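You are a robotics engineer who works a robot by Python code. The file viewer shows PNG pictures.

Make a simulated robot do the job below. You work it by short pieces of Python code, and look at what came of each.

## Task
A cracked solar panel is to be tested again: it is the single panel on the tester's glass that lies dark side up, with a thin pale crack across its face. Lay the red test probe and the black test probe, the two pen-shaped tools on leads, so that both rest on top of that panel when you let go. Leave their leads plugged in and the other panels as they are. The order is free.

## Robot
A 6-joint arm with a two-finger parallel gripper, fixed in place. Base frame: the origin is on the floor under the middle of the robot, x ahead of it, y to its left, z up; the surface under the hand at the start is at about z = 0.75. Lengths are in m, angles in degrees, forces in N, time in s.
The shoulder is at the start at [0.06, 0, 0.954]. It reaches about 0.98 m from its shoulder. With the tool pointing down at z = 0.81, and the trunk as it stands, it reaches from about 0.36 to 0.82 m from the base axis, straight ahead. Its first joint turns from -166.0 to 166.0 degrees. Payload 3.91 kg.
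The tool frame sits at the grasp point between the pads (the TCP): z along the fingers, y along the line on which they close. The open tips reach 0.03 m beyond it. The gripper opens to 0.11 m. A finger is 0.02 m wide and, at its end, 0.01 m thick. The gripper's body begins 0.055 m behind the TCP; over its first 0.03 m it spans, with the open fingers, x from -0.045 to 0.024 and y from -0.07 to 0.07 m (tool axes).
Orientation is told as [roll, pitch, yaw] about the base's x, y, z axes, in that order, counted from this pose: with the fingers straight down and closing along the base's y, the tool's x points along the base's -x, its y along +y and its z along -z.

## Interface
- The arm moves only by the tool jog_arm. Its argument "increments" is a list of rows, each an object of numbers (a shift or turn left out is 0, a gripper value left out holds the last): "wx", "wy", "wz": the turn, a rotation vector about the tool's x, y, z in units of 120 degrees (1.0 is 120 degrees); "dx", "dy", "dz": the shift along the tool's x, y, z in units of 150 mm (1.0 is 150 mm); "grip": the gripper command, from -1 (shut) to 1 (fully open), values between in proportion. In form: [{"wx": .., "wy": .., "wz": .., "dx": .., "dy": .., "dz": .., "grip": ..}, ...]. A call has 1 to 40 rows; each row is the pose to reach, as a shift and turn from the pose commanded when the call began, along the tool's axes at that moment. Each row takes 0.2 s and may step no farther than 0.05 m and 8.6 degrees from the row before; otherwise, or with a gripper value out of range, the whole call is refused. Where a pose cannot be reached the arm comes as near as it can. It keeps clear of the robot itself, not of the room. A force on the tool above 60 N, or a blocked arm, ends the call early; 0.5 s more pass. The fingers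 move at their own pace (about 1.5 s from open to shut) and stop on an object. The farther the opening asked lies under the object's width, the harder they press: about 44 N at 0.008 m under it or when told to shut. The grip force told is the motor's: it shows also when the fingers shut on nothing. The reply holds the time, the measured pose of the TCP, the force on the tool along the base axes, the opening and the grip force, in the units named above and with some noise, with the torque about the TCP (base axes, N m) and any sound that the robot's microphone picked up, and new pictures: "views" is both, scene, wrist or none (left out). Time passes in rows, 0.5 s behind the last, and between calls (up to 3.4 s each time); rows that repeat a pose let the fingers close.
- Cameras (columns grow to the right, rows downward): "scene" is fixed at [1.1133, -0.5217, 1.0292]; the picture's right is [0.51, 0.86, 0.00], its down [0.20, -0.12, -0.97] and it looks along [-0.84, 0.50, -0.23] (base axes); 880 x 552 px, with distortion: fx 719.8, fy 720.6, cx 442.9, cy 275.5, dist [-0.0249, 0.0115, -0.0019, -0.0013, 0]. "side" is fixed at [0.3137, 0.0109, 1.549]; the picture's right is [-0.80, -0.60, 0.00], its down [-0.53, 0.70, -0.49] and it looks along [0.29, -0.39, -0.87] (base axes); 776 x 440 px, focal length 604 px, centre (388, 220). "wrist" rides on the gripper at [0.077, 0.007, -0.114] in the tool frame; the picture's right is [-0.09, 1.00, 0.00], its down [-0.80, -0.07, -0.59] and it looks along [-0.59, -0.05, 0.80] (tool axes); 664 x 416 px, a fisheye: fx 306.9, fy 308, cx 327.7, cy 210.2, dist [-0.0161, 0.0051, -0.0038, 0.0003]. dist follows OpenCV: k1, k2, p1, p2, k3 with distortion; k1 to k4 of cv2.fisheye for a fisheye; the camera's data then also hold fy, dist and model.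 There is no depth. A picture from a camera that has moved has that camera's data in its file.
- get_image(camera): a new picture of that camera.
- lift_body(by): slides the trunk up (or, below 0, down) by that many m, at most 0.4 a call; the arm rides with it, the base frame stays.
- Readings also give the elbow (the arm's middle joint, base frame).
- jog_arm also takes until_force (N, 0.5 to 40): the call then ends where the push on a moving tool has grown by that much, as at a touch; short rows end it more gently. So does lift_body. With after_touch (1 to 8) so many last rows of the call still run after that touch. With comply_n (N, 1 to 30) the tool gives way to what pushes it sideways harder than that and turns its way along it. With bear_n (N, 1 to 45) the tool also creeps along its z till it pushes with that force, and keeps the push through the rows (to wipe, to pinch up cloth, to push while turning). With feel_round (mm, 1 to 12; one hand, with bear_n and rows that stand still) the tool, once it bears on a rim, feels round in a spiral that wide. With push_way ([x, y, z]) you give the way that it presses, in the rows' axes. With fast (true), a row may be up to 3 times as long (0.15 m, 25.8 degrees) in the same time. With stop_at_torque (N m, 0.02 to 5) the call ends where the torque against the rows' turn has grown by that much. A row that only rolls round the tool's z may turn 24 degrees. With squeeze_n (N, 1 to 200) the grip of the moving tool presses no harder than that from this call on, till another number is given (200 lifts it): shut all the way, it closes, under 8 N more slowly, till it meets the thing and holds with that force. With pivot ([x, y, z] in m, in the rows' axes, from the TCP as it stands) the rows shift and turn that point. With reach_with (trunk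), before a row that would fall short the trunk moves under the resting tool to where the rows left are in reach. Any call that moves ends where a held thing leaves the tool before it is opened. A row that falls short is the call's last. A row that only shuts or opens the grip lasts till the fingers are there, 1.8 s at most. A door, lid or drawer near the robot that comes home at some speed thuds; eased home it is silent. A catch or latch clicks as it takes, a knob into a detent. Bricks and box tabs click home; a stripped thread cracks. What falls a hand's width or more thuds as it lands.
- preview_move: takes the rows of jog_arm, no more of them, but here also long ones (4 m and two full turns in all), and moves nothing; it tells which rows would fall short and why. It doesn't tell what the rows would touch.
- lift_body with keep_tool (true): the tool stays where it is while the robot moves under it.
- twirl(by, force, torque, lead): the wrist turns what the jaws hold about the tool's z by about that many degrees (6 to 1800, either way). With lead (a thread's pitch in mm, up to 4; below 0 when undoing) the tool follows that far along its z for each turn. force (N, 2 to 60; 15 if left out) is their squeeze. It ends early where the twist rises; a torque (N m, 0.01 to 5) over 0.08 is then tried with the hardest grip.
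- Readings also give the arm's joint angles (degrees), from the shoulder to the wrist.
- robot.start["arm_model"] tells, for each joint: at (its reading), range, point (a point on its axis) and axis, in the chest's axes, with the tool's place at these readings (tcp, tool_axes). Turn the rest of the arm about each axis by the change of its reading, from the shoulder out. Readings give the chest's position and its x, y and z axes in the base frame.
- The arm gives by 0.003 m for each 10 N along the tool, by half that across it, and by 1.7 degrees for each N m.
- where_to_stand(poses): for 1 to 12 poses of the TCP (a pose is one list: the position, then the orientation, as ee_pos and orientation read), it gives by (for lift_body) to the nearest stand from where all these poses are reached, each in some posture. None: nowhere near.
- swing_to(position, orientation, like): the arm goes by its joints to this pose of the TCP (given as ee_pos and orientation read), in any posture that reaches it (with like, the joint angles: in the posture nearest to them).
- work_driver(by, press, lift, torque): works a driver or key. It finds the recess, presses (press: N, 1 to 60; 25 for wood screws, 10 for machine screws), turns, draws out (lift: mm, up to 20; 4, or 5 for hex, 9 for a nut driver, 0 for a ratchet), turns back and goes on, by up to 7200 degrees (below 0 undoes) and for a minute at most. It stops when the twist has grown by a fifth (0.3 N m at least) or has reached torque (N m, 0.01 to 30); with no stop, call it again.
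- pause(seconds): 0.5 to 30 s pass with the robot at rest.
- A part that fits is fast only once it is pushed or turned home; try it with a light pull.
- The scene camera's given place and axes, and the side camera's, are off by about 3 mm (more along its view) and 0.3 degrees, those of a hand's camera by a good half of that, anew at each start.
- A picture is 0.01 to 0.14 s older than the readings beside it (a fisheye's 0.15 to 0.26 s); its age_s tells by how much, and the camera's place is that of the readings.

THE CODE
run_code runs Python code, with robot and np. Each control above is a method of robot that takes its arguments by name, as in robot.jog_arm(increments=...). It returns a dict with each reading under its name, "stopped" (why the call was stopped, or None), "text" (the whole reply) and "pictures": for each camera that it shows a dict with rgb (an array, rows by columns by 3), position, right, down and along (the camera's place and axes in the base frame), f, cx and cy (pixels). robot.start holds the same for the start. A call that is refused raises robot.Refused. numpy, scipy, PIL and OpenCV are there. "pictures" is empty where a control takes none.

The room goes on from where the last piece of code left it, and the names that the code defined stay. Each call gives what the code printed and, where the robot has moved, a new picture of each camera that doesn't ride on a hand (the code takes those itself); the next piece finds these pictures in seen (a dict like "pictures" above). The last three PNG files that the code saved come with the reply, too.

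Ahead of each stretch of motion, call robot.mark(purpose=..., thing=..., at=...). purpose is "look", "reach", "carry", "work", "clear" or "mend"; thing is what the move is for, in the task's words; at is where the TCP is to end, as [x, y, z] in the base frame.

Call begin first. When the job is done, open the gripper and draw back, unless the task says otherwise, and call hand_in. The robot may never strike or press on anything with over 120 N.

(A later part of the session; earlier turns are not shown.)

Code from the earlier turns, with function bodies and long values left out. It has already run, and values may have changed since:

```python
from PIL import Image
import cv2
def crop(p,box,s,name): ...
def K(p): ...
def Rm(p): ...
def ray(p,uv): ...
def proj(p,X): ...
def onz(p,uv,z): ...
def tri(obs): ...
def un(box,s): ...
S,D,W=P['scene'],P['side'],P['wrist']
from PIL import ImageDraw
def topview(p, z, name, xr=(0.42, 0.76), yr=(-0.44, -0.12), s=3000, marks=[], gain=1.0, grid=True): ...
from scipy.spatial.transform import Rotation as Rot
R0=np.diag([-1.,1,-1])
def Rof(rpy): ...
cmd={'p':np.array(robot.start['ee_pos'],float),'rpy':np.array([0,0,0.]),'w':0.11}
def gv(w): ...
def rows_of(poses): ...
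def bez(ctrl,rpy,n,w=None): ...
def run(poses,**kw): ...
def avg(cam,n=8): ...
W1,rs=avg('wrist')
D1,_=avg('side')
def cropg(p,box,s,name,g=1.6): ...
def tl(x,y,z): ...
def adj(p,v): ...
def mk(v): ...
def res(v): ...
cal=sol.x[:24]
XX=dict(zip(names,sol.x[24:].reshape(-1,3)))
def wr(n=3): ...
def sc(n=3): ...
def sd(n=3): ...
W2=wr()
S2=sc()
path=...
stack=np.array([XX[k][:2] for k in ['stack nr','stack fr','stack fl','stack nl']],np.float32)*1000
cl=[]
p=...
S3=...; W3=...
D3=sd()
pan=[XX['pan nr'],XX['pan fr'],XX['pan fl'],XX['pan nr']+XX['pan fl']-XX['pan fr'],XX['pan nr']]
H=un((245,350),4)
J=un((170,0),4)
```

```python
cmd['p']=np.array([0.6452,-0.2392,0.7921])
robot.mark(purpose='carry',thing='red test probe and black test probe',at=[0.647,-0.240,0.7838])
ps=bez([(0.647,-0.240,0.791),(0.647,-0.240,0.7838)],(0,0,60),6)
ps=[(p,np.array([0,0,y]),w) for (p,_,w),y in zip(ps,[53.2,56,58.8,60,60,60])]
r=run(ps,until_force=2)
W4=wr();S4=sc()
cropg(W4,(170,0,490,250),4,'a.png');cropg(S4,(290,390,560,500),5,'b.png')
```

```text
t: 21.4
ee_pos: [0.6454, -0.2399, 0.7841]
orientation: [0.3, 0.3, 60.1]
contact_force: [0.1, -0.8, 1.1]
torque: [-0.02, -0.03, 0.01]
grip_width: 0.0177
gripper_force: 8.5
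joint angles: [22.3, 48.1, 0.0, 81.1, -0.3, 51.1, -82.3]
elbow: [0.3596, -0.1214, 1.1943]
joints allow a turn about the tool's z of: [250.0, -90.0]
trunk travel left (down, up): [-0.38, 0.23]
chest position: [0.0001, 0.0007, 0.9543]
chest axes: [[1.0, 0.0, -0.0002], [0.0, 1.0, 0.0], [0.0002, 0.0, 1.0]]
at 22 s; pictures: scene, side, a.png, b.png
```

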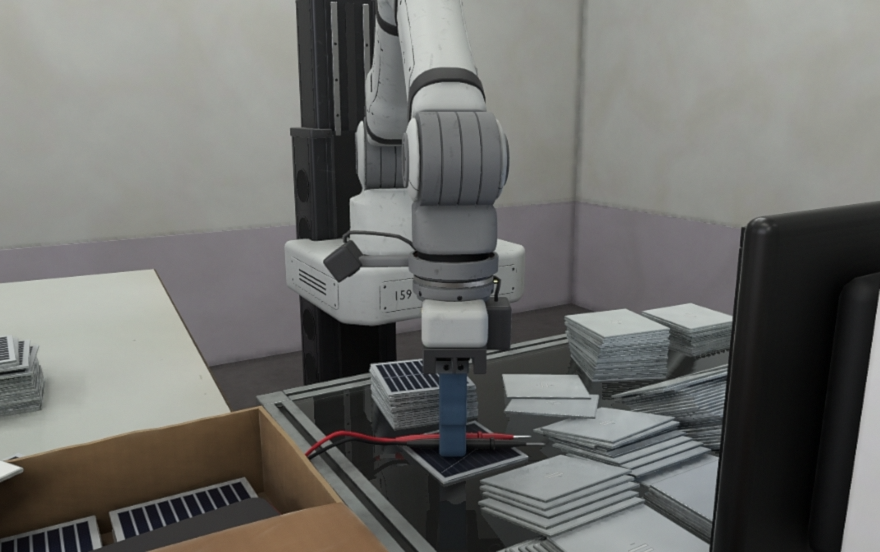

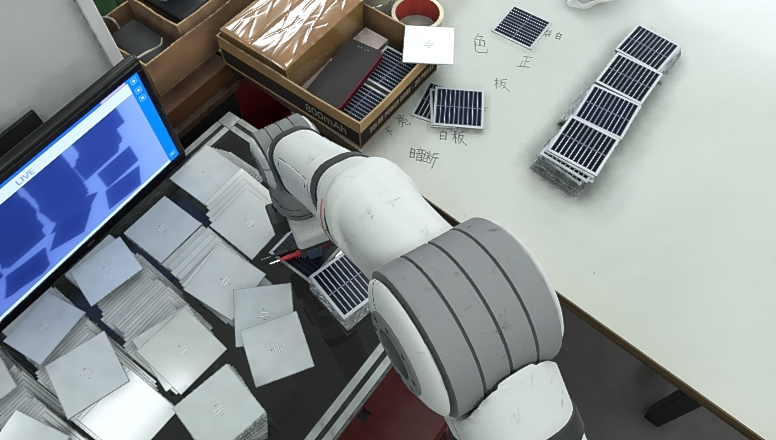

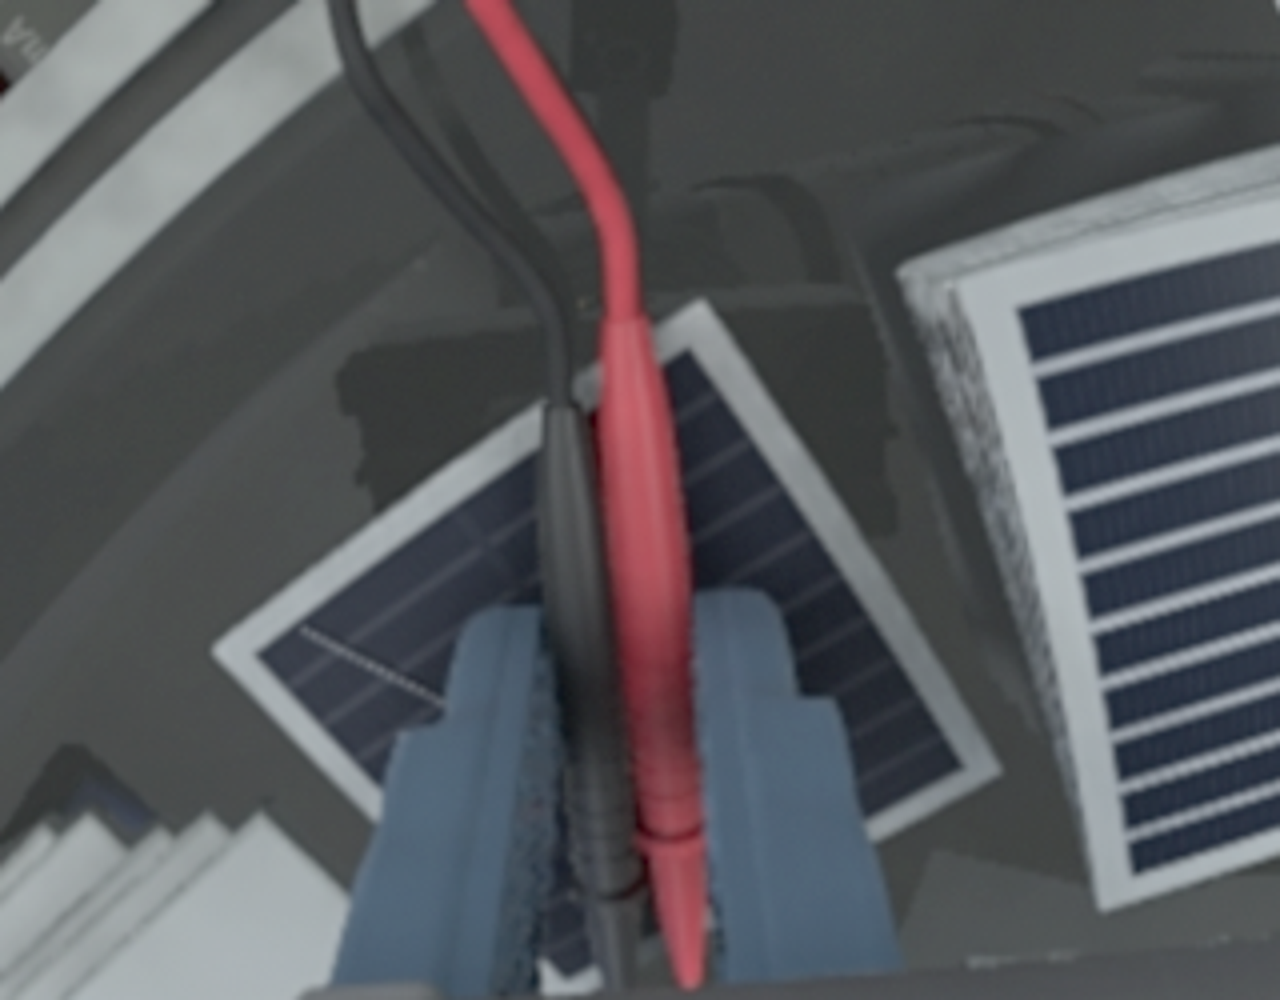

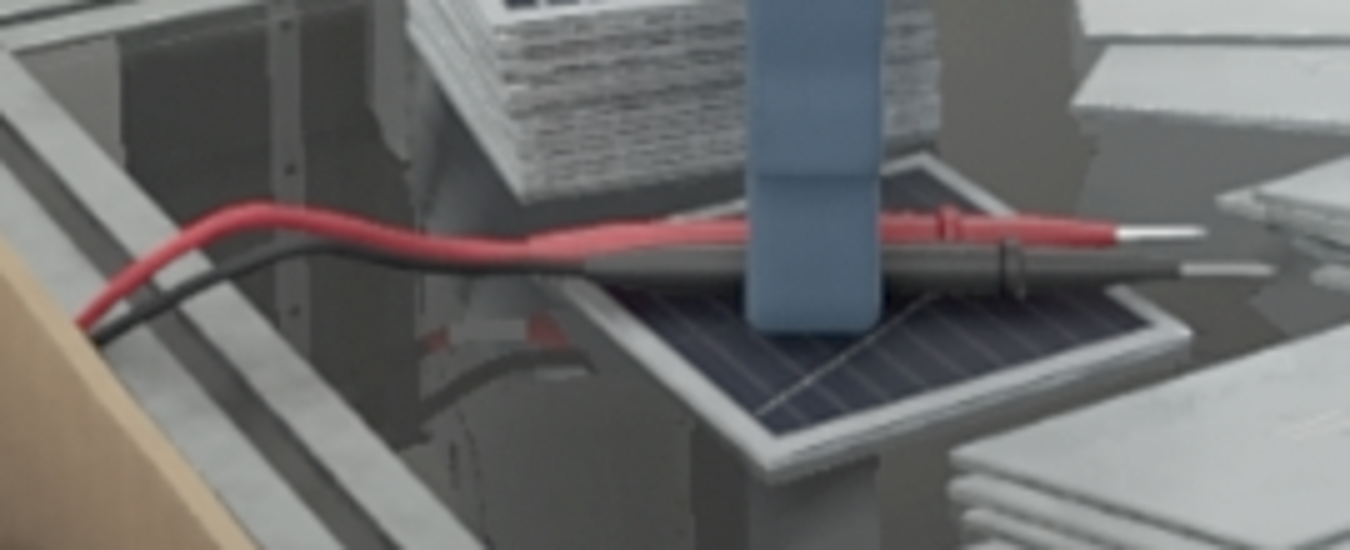

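```python
robot.mark(purpose='clear',thing='red test probe and black test probe',at=[0.647,-0.240,0.7843])
p=cmd['p'].copy()
r=run([(p+[0,0,dz],cmd['rpy'],w) for dz,w in [(0,0.021),(0.0002,0.025),(0.0004,0.029),(0.0005,0.034)]])
W5=wr();S5=sc()
cropg(W5,(170,0,490,250),4,'a.png');cropg(S5,(290,390,560,500),5,'b.png')
```

```text
t: 23.5
ee_pos: [0.6453, -0.2406, 0.7846]
orientation: [0.3, 0.4, 60.1]
contact_force: [0.7, 0.8, -0.9]
torque: [0.02, 0.01, -0.04]
grip_width: 0.0336
gripper_force: 0.0
joint angles: [22.3, 48.1, 0.0, 81.0, -0.3, 51.3, -82.2]
elbow: [0.3567, -0.1234, 1.1928]
joints allow a turn about the tool's z of: [250.0, -90.0]
trunk travel left (down, up): [-0.38, 0.23]
chest position: [0.0001, 0.0007, 0.9543]
chest axes: [[1.0, 0.0, -0.0002], [0.0, 1.0, 0.0], [0.0002, 0.0, 1.0]]
at 24 s; pictures: scene, side, a.png, b.png
```

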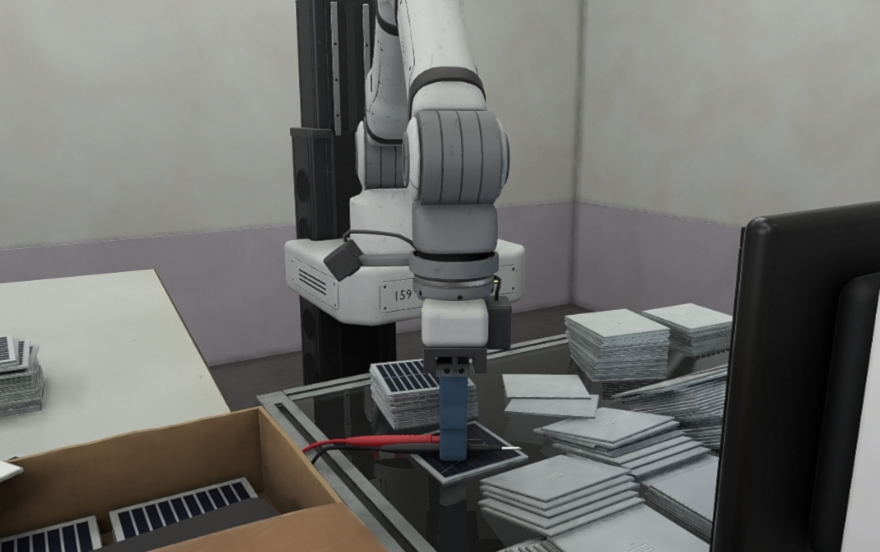

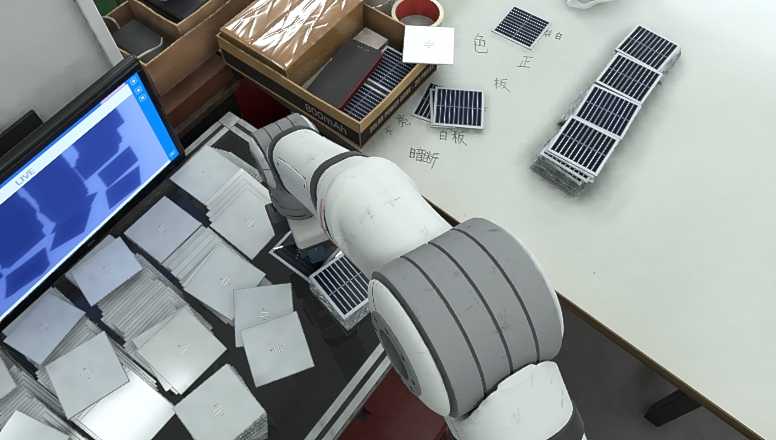

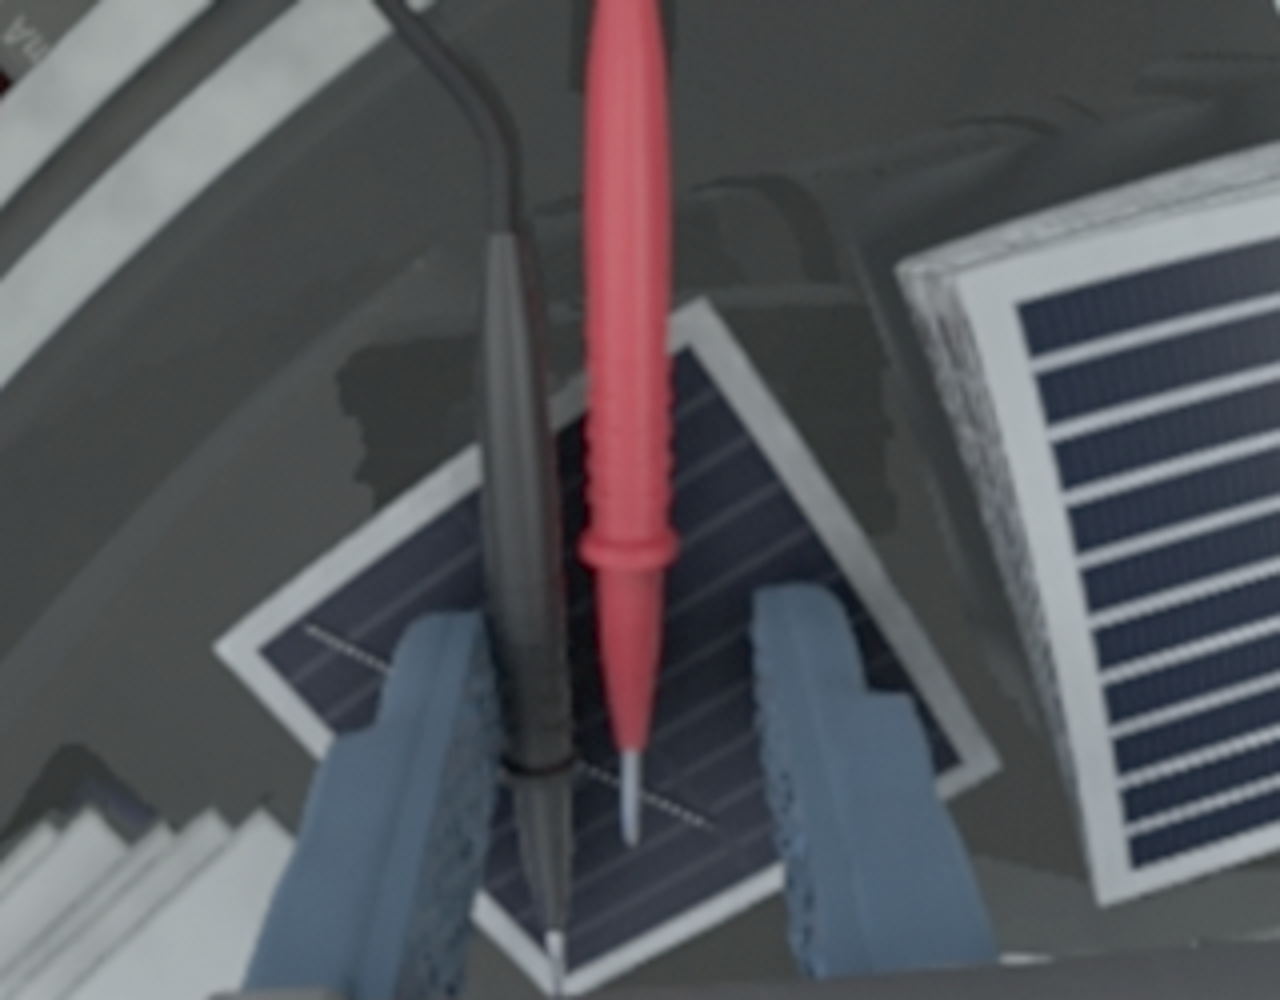

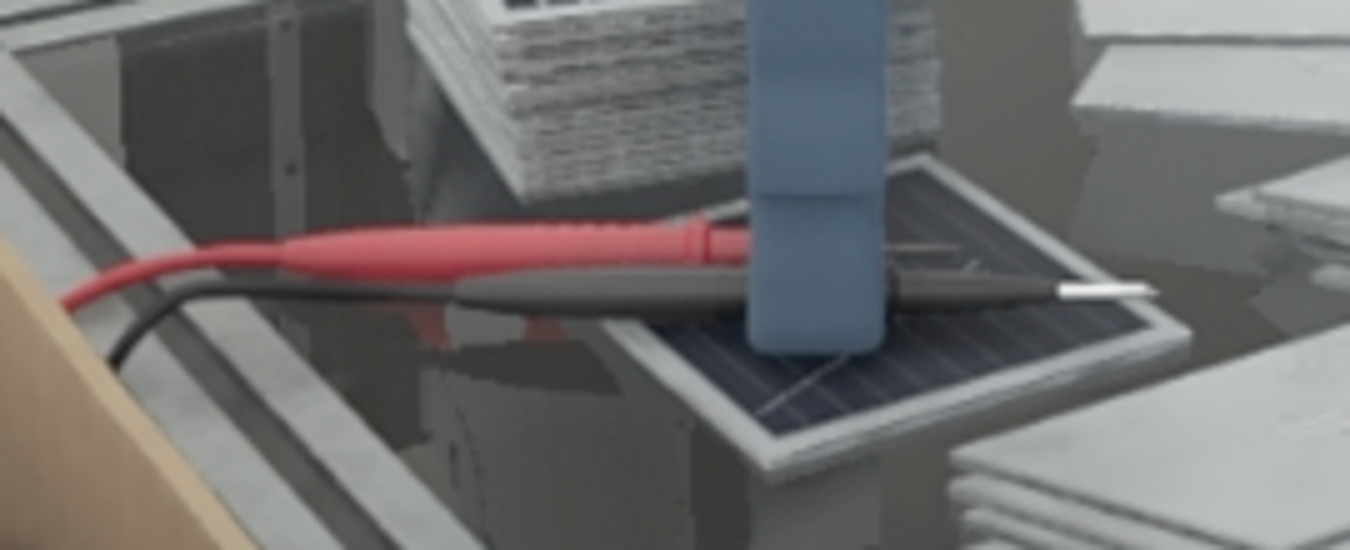

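```python
W6=wr(6);S6=sc(6);D6=sd()
topview(W6,0.758,'a.png',xr=(0.56,0.72),yr=(-0.36,-0.16),s=5000,gain=1.6,marks=[pan])
cropg(S6,(290,390,560,500),5,'b.png')
cropg(W6,(170,0,490,250),4,'c.png')
```

```text
at 24 s; pictures: a.png, b.png, c.png
```

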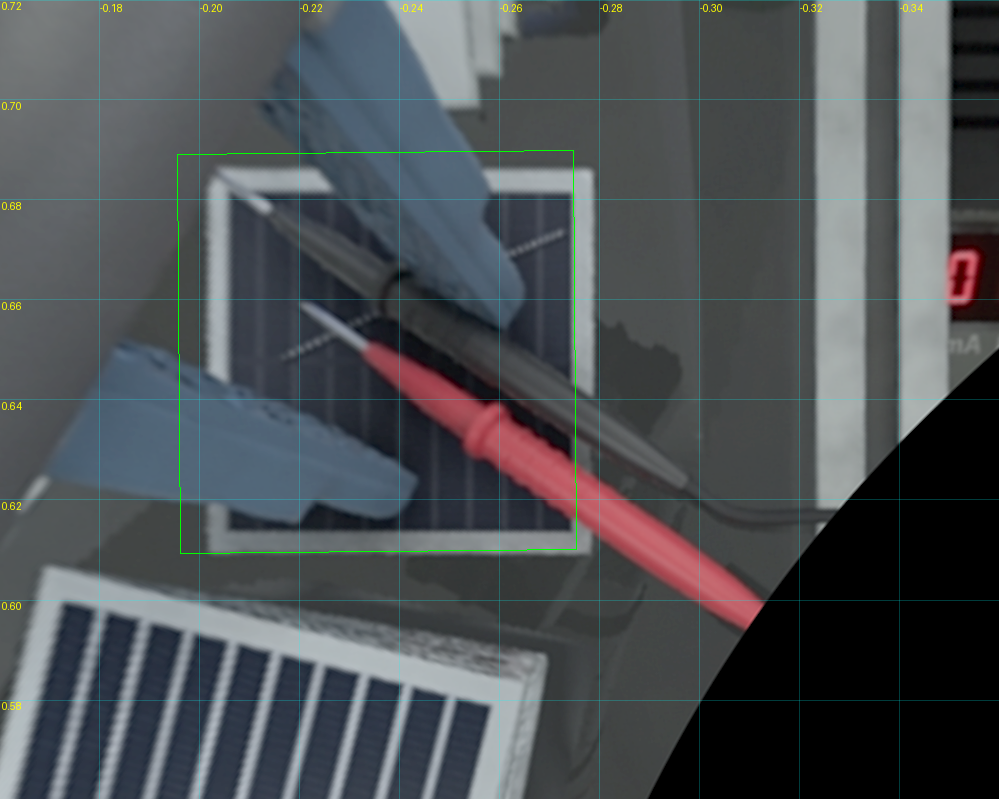

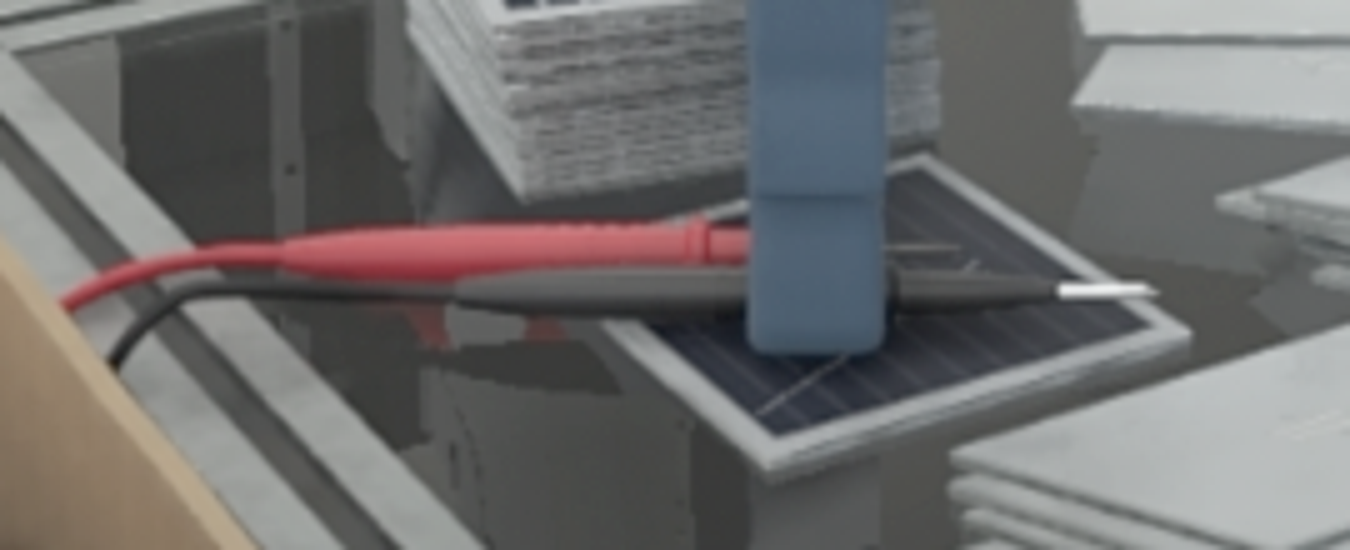

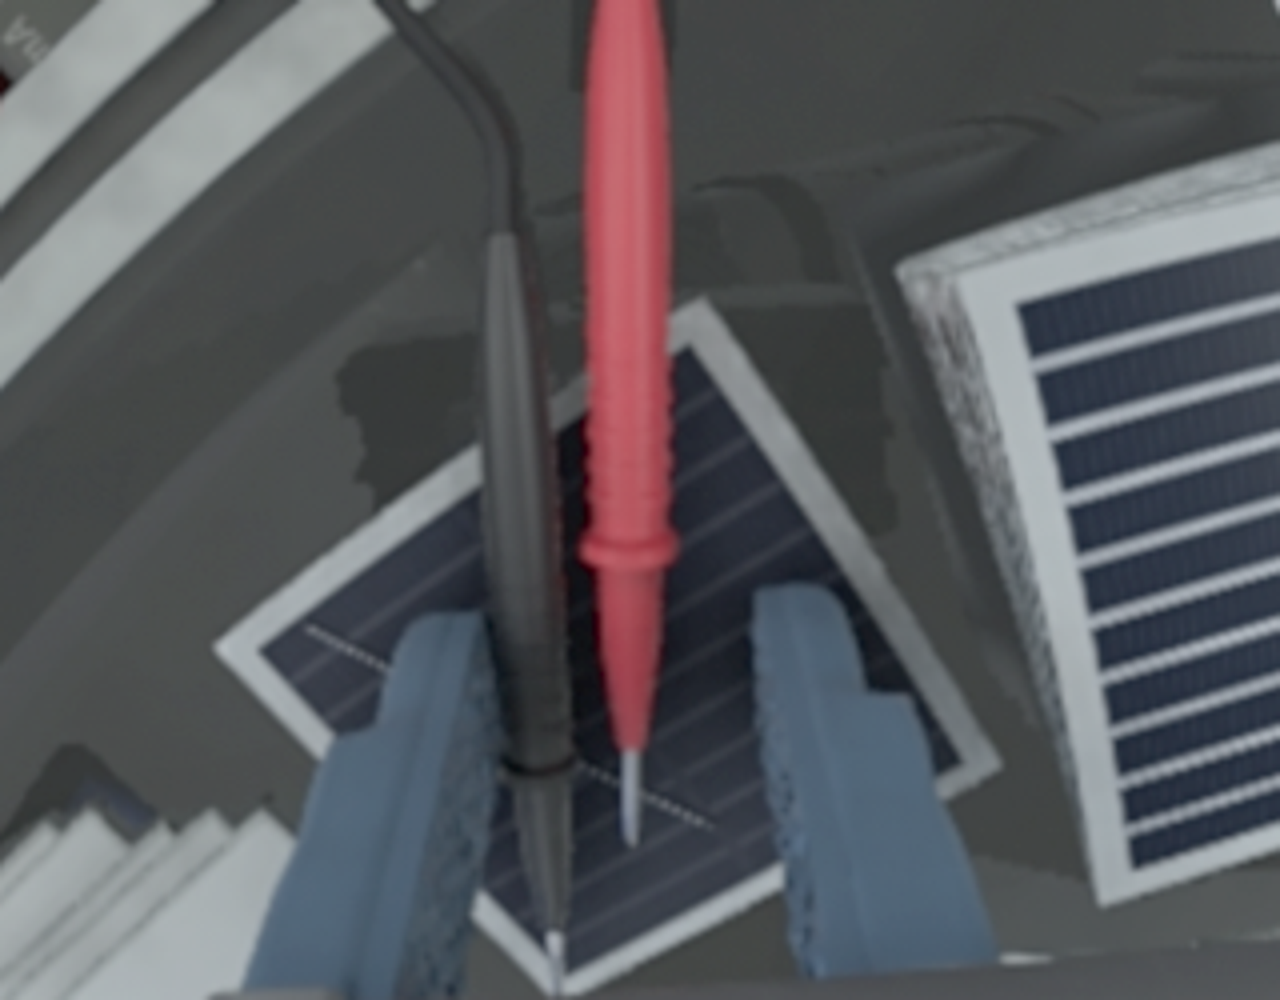

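```python
def onx(p,uv,x):
    o,d=ray(p,uv); return o+d*(x-o[0])/d[0]
L5=un((290,390),5)
def curve3d(ps,pw,su,wu):
    # scene points against a wrist polyline
    wu=np.array(wu,float);t=np.linspace(0,len(wu)-1,150);ww=np.stack([np.interp(t,np.arange(len(wu)),wu[:,k]) for k in (0,1)],1)
    su=np.array(su,float);t=np.linspace(0,len(su)-1,200);ss=np.stack([np.interp(t,np.arange(len(su)),su[:,k]) for k in (0,1)],1)
    for w in wu:
        best=min((tri([(ps,s),(pw,w)]) for s in ss),key=lambda a:a[1][0]);print('  ',best[0],best[1][0])
print('held red');curve3d(S4,W4,[L5(*u) for u in [(600,243),(530,248),(440,245),(350,225),(260,212),(200,235),(140,275),(80,328)]],[J(*u) for u in [(624,318),(618,220),(585,150),(535,75),(485,0)]])
print('held blk');curve3d(S4,W4,[L5(*u) for u in [(650,268),(585,268),(440,262),(330,250),(260,262),(180,295),(100,340)]],[J(*u) for u in [(563,405),(550,310),(500,240),(420,150),(360,70),(342,0)]])
print('held red by plane');[print('  ',onx(S4,L5(*u),0.603)) for u in [(260,212),(200,235),(140,275),(80,328)]]
print('held blk by plane');[print('  ',onx(S4,L5(*u),0.615)) for u in [(330,250),(260,262),(180,295),(100,340)]]
print('now red');[print('  ',onx(S6,L5(*u),0.593),onz(S6,L5(*u),0.755)) for u in [(285,255),(200,257),(130,270),(62,305)]]
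print('now blk');[print('  ',onx(S6,L5(*u),0.617),onz(S6,L5(*u),0.757)) for u in [(458,293),(300,288),(200,290),(150,320),(112,368)]]
for k,a,b in [('red collar',(698,243),(630,550)),('red tip',(962,247),(631,848)),('blk tail',(458,293),(502,235)),('blk nose',(1060,291),(555,932))]:
    print(k,tri([(S6,L5(*a)),(W6,J(*b))]))
cropg(S4,(290,415,410,475),10,'a.png',2);cropg(S6,(290,415,410,475),10,'b.png',2)
topview(adj(D1,cal[6:12]),0.756,'c.png',xr=(0.54,0.78),yr=(-0.34,-0.06),s=4000,gain=1.0,marks=[pan])
```

```text
held red
   [ 0.6188 -0.2807  0.7586] 0.0
   [ 0.6129 -0.2903  0.7588] 0.1
   [ 0.611  -0.299   0.7617] 0.0
   [ 0.6101 -0.3087  0.7659] 0.0
   [ 0.6092 -0.3179  0.7691] 0.1
held blk
   [ 0.6304 -0.2762  0.7589] 0.0
   [ 0.6249 -0.2863  0.7595] 0.1
   [ 0.6241 -0.2962  0.762 ] 0.1
   [ 0.624  -0.3094  0.7666] 0.1
   [ 0.6232 -0.3198  0.7693] 0.0
   [ 0.6202 -0.3272  0.7683] 0.0
held red by plane
   [ 0.603  -0.3211  0.7682]
   [ 0.603  -0.3316  0.7666]
   [ 0.603  -0.3421  0.7621]
   [ 0.603  -0.3525  0.7554]
held blk by plane
   [ 0.615  -0.314   0.7648]
   [ 0.615  -0.3262  0.7657]
   [ 0.615  -0.3399  0.7633]
   [ 0.615  -0.3534  0.759 ]
now red
   [ 0.593  -0.313   0.7542] [ 0.5945 -0.3136  0.755 ]
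   [ 0.593  -0.328   0.7575] [ 0.5881 -0.3262  0.755 ]
   [ 0.593  -0.3402  0.7582] [ 0.5868 -0.3381  0.755 ]
   [ 0.593  -0.352   0.7549] [ 0.5932 -0.3521  0.755 ]
now blk
   [ 0.617  -0.2923  0.7525] [ 0.625 -0.296  0.757]
   [ 0.617  -0.3202  0.7605] [ 0.6106 -0.3176  0.757 ]
   [ 0.617  -0.3372  0.7644] [ 0.6031 -0.332   0.757 ]
   [ 0.617  -0.3457  0.7614] [ 0.6089 -0.3428  0.757 ]
   [ 0.617  -0.3523  0.7548] [ 0.621  -0.3537  0.757 ]
red collar (array([ 0.6339, -0.2568,  0.7598]), [np.float64(0.6), np.float64(0.6)])
red tip (array([ 0.6588, -0.2209,  0.7606]), [np.float64(0.6), np.float64(0.6)])
blk tail (array([ 0.6238, -0.2962,  0.7564]), [np.float64(0.7), np.float64(0.7)])
blk nose (array([ 0.6774, -0.2139,  0.7591]), [np.float64(0.5), np.float64(0.5)])
at 24 s; pictures: a.png, b.png, c.png
```

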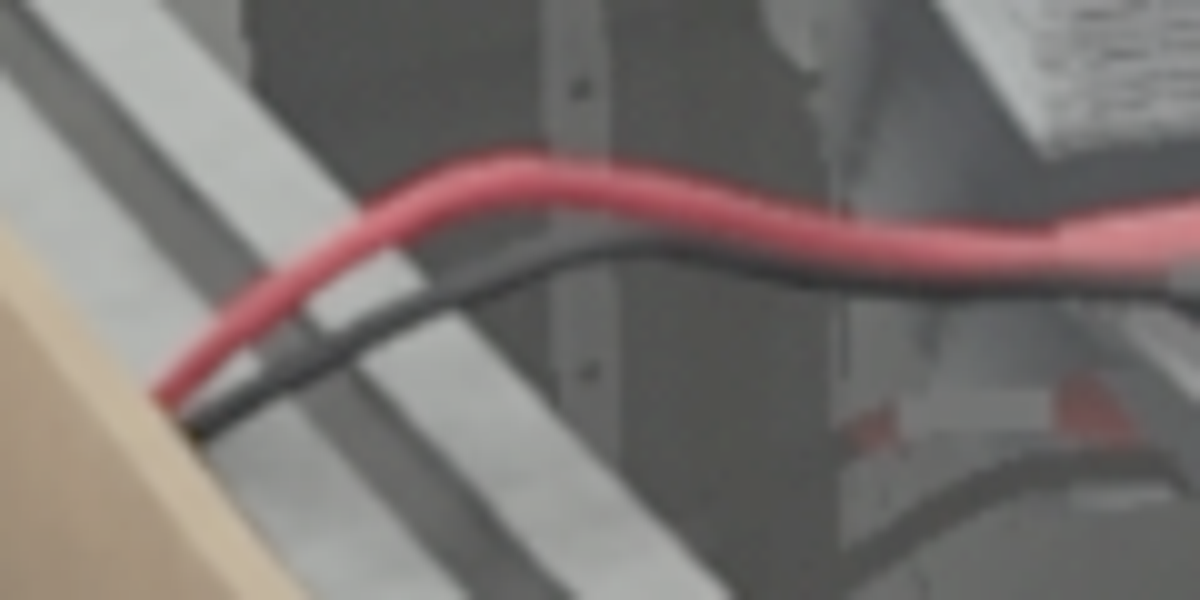

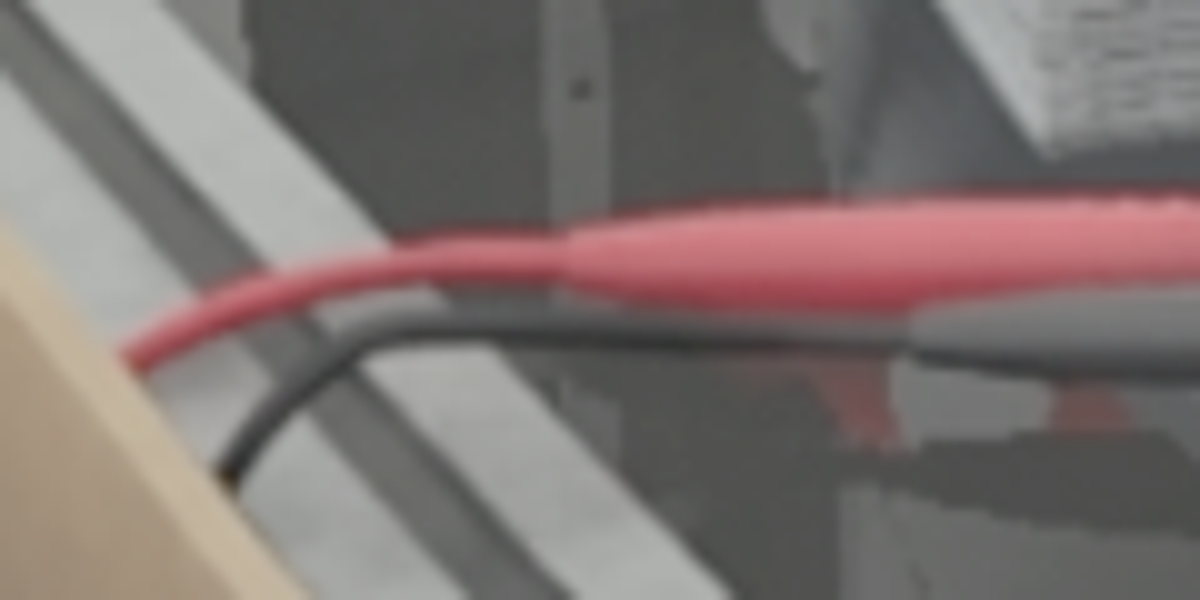

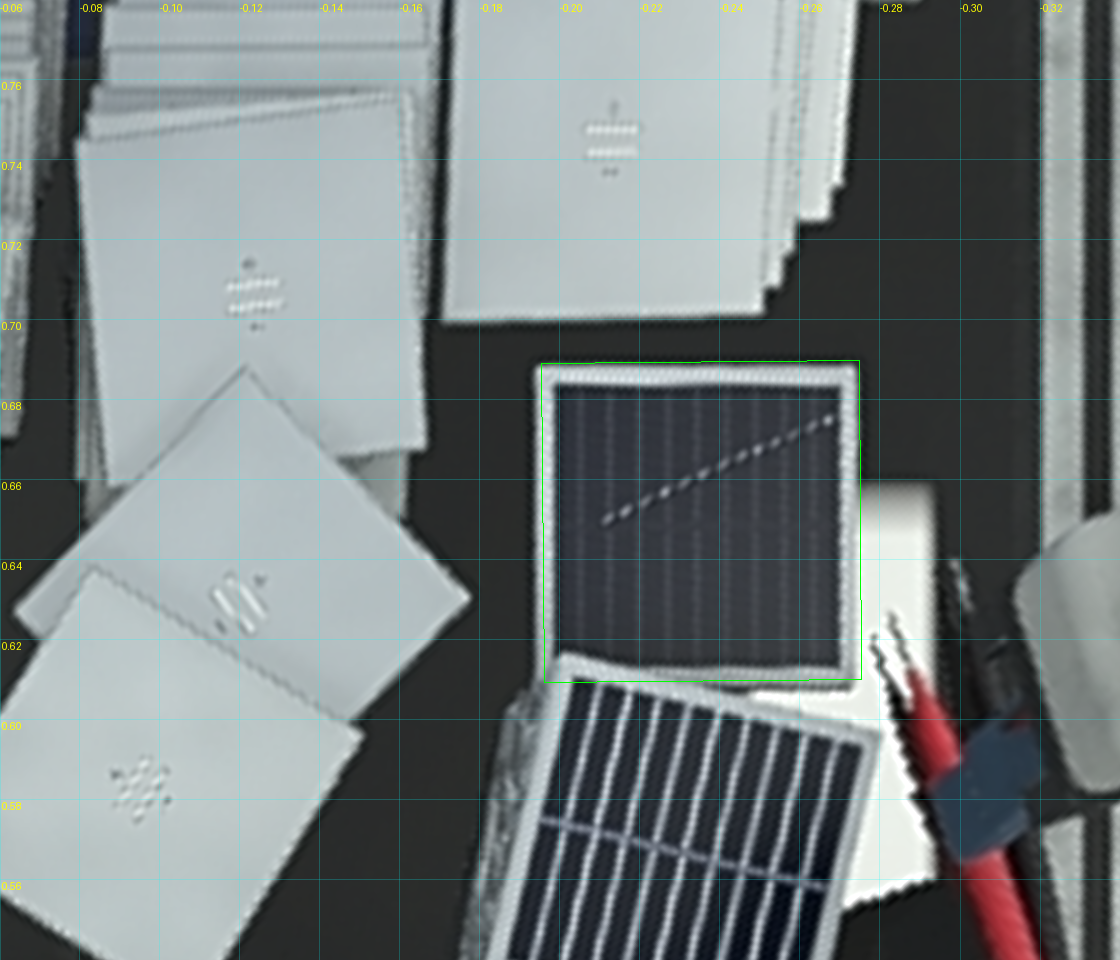

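```python
cmd['p']=np.array([0.6457,-0.2403,0.7845])
robot.mark(purpose='mend',thing='red test probe and black test probe',at=[0.640,-0.258,0.804])
ps=bez([(0.6460,-0.2405,0.802),(0.645,-0.243,0.806),(0.640,-0.258,0.804)],(0,0,57),7,0.040)
r=run(ps)
W7=wr();S7=sc()
topview(W7,0.758,'a.png',xr=(0.56,0.72),yr=(-0.38,-0.18),s=5000,gain=1.6,marks=[pan])
cropg(S7,(290,390,560,500),5,'b.png')
```

```text
t: 25.8
ee_pos: [0.6395, -0.2601, 0.8027]
orientation: [0.2, 0.3, 57.4]
contact_force: [-0.4, 1.3, -0.2]
torque: [-0.01, 0.0, 0.03]
grip_width: 0.0397
gripper_force: 0.1
joint angles: [24.0, 46.9, 0.0, 80.0, -0.3, 53.3, -81.2]
elbow: [0.3516, -0.1265, 1.2008]
joints allow a turn about the tool's z of: [250.0, -90.0]
trunk travel left (down, up): [-0.38, 0.23]
chest position: [0.0001, 0.0007, 0.9543]
chest axes: [[1.0, 0.0, -0.0002], [0.0, 1.0, 0.0], [0.0002, 0.0, 1.0]]
at 26 s; pictures: scene, side, a.png, b.png
```

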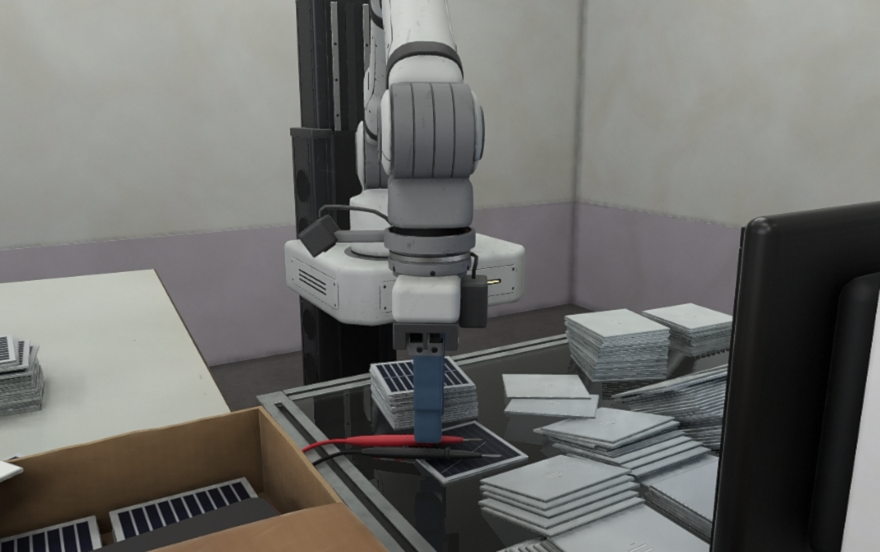

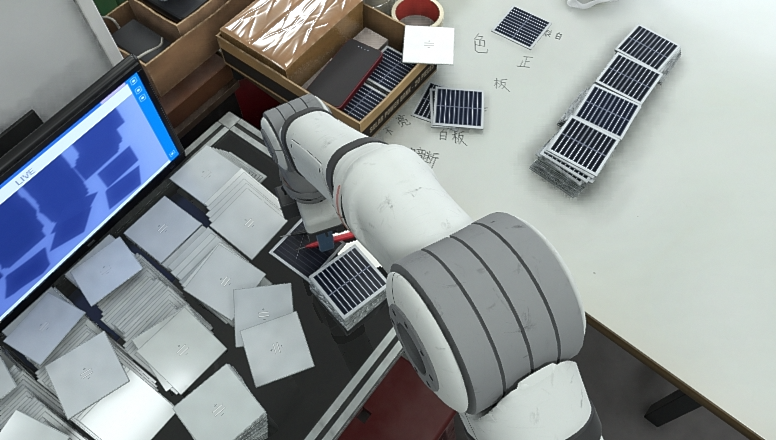

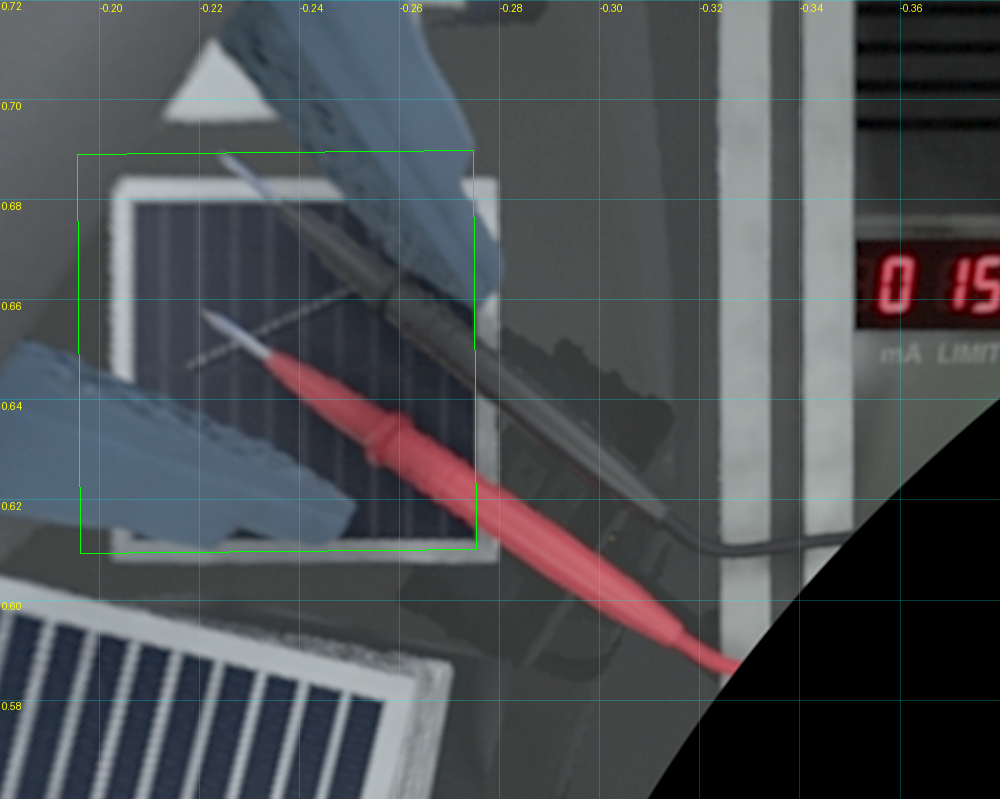

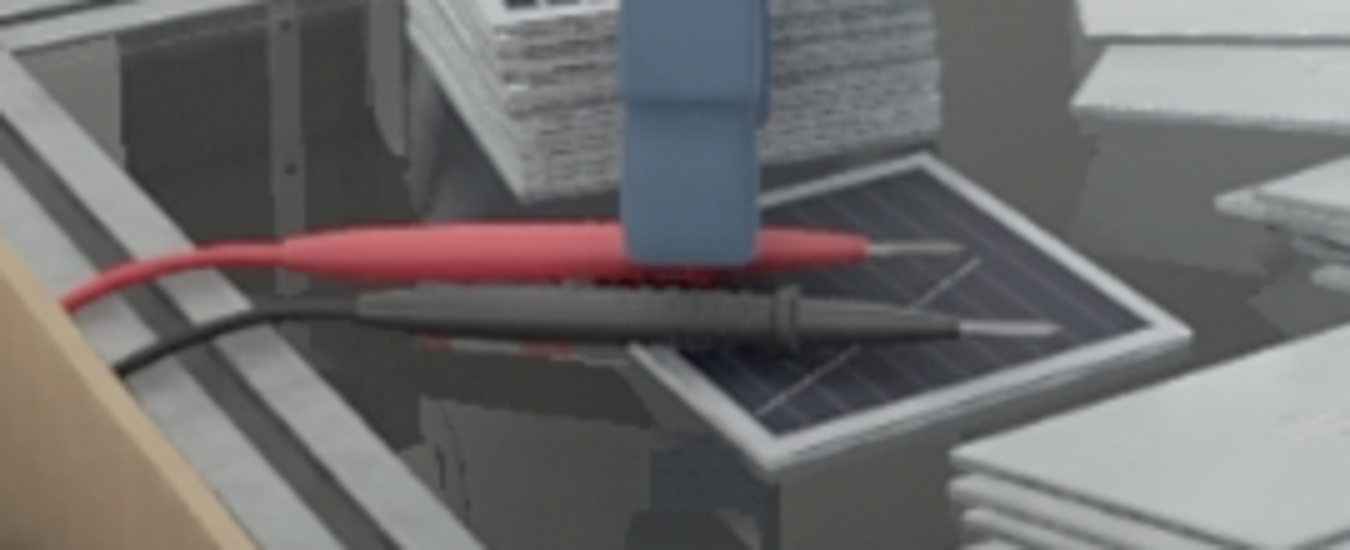

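```python
W7=wr(8);S7=sc(6)
def handview(p,c,yaw,z,name,ar=(-0.09,0.08),lr=(-0.045,0.045),s=7000,g=1.8):
    a=np.radians(yaw);u=np.array([np.cos(a),np.sin(a)]);v=np.array([-u[1],u[0]])
    H_=int((ar[1]-ar[0])*s);W_=int((lr[1]-lr[0])*s)
    al=ar[1]-(np.arange(H_)+.5)/s;la=lr[1]-(np.arange(W_)+.5)/s
    A_,L_=np.meshgrid(al,la,indexing='ij');xy=np.array(c[:2])+A_[...,None]*u+L_[...,None]*v
    uv=proj(p,np.c_[xy.reshape(-1,2),np.full(A_.size,z)]).reshape(H_,W_,2).astype(np.float32)
    im=cv2.remap(p['rgb'],uv[...,0],uv[...,1],cv2.INTER_CUBIC);im=Image.fromarray((255*(im/255.)**(1/g)).astype(np.uint8));d=ImageDraw.Draw(im,'RGBA')
    for k in range(-12,13):
        r_=(ar[1]-k*.01)*s;d.line([(0,r_),(W_,r_)],fill=(0,255,255,50));d.text((2,r_),str(k*10),fill=(255,255,0,255))
        c_=(lr[1]-k*.01)*s;d.line([(c_,0),(c_,H_)],fill=(0,255,255,50));d.text((c_,2),str(k*10),fill=(255,255,0,255))
    im.save(name)
# TCP as the wrist camera's data imply it
Rw=Rof([0,0,0]).T@Rm(W);tw=Rof([0,-0.3,18]).T@(W1['position']-np.array([0.5682,-0.31,0.8322]));print(tw, Rof([0,0,0]).T@(W['position']-np.array(robot.start['ee_pos'])))
def tcp_now():
    q=robot.get_image(camera='wrist')['pictures']['wrist'];R=Rm(q)@Rw.T
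    return q['position']-R@np.array([0.077,0.007,-0.114]),Rot.from_matrix(R@R0.T).as_euler('xyz',degrees=True)
print(tcp_now())
handview(W7,(0.6446,-0.2782),52,0.758,'a.png')
```

```text
[ 0.0754  0.0078 -0.1141] [ 0.0768  0.0053 -0.1142]
(array([ 0.6395, -0.2595,  0.8034]), array([ 0.2107,  0.2972, 57.5559]))
at 26 s; pictures: a.png
```

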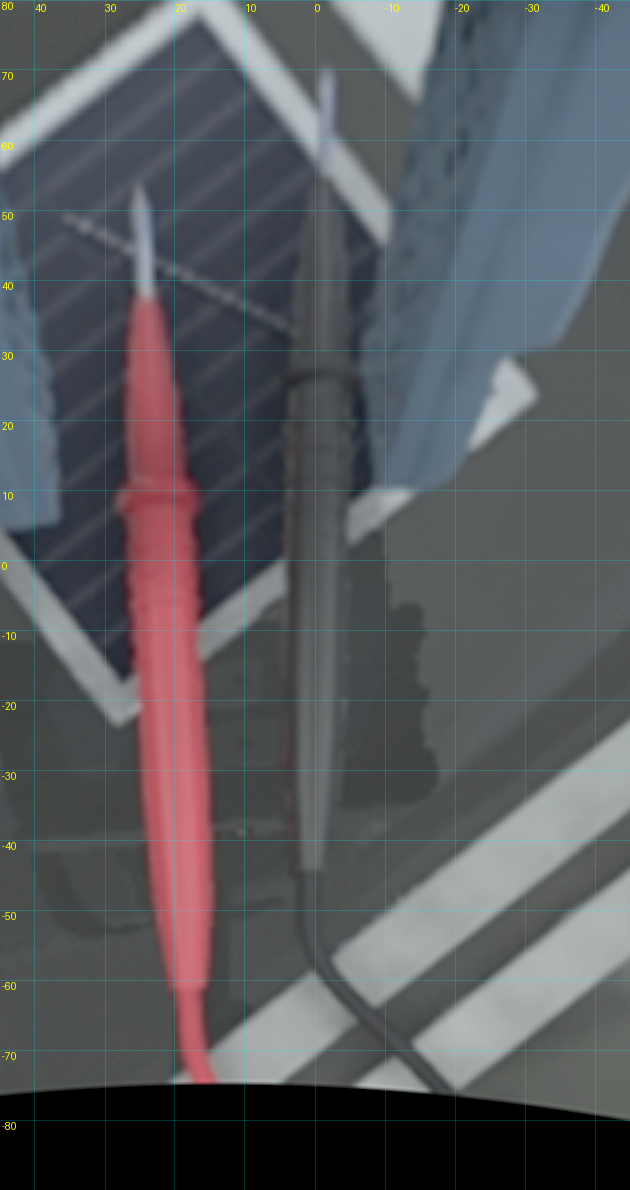

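```python
def uv_(yaw):
    a=np.radians(yaw);return np.array([np.cos(a),np.sin(a),0]),np.array([-np.sin(a),np.cos(a),0])
u,v=uv_(52);c0=np.array([0.6446,-0.2782,0.758])
p,rpy=tcp_now()
m=c0+0.00775*u+0.01375*v;m=W7['position']+(m-W7['position'])*(W7['position'][2]-(p[2]-0.03))/(W7['position'][2]-0.758)
bias=Rof(rpy).T@(m-p);print('finger midpoint in tool axes',bias)
cmd['p'],cmd['rpy']=p,rpy
gB=c0-0.004*u+(0.0102-0.013-bias[1])*v;gB[2]=0.7845;print(gB)
robot.mark(purpose='mend',thing='black test probe',at=[float(x) for x in gB])
r=run(bez([(gB[0],gB[1],0.803),(gB[0],gB[1],0.797)],(0,0,52),6,0.016))
W8=wr(6);S8=sc();p,rpy=tcp_now();print(p,rpy)
handview(W8,p,rpy[2],0.758,'a.png');cropg(S8,(290,390,560,500),5,'b.png')
```

```text
finger midpoint in tool axes [ 0.011  -0.0007  0.0301]
[ 0.6438 -0.2827  0.7845]
t: 27.4
ee_pos: [0.6449, -0.2813, 0.7986]
orientation: [-0.2, -0.2, 51.4]
contact_force: [-0.3, -0.8, -0.8]
torque: [0.0, 0.0, 0.02]
grip_width: 0.0159
gripper_force: 0.0
joint angles: [25.8, 48.7, 0.0, 77.2, 0.1, 53.8, -77.3]
elbow: [0.3524, -0.1399, 1.193]
joints allow a turn about the tool's z of: [250.0, -90.0]
trunk travel left (down, up): [-0.38, 0.23]
chest position: [0.0001, 0.0007, 0.9543]
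chest axes: [[1.0, 0.0, -0.0002], [0.0, 1.0, 0.0], [0.0002, 0.0, 1.0]]
[ 0.6448 -0.2825  0.7977] [-0.2325 -0.0478 51.5605]
at 27 s; pictures: scene, side, a.png, b.png
```

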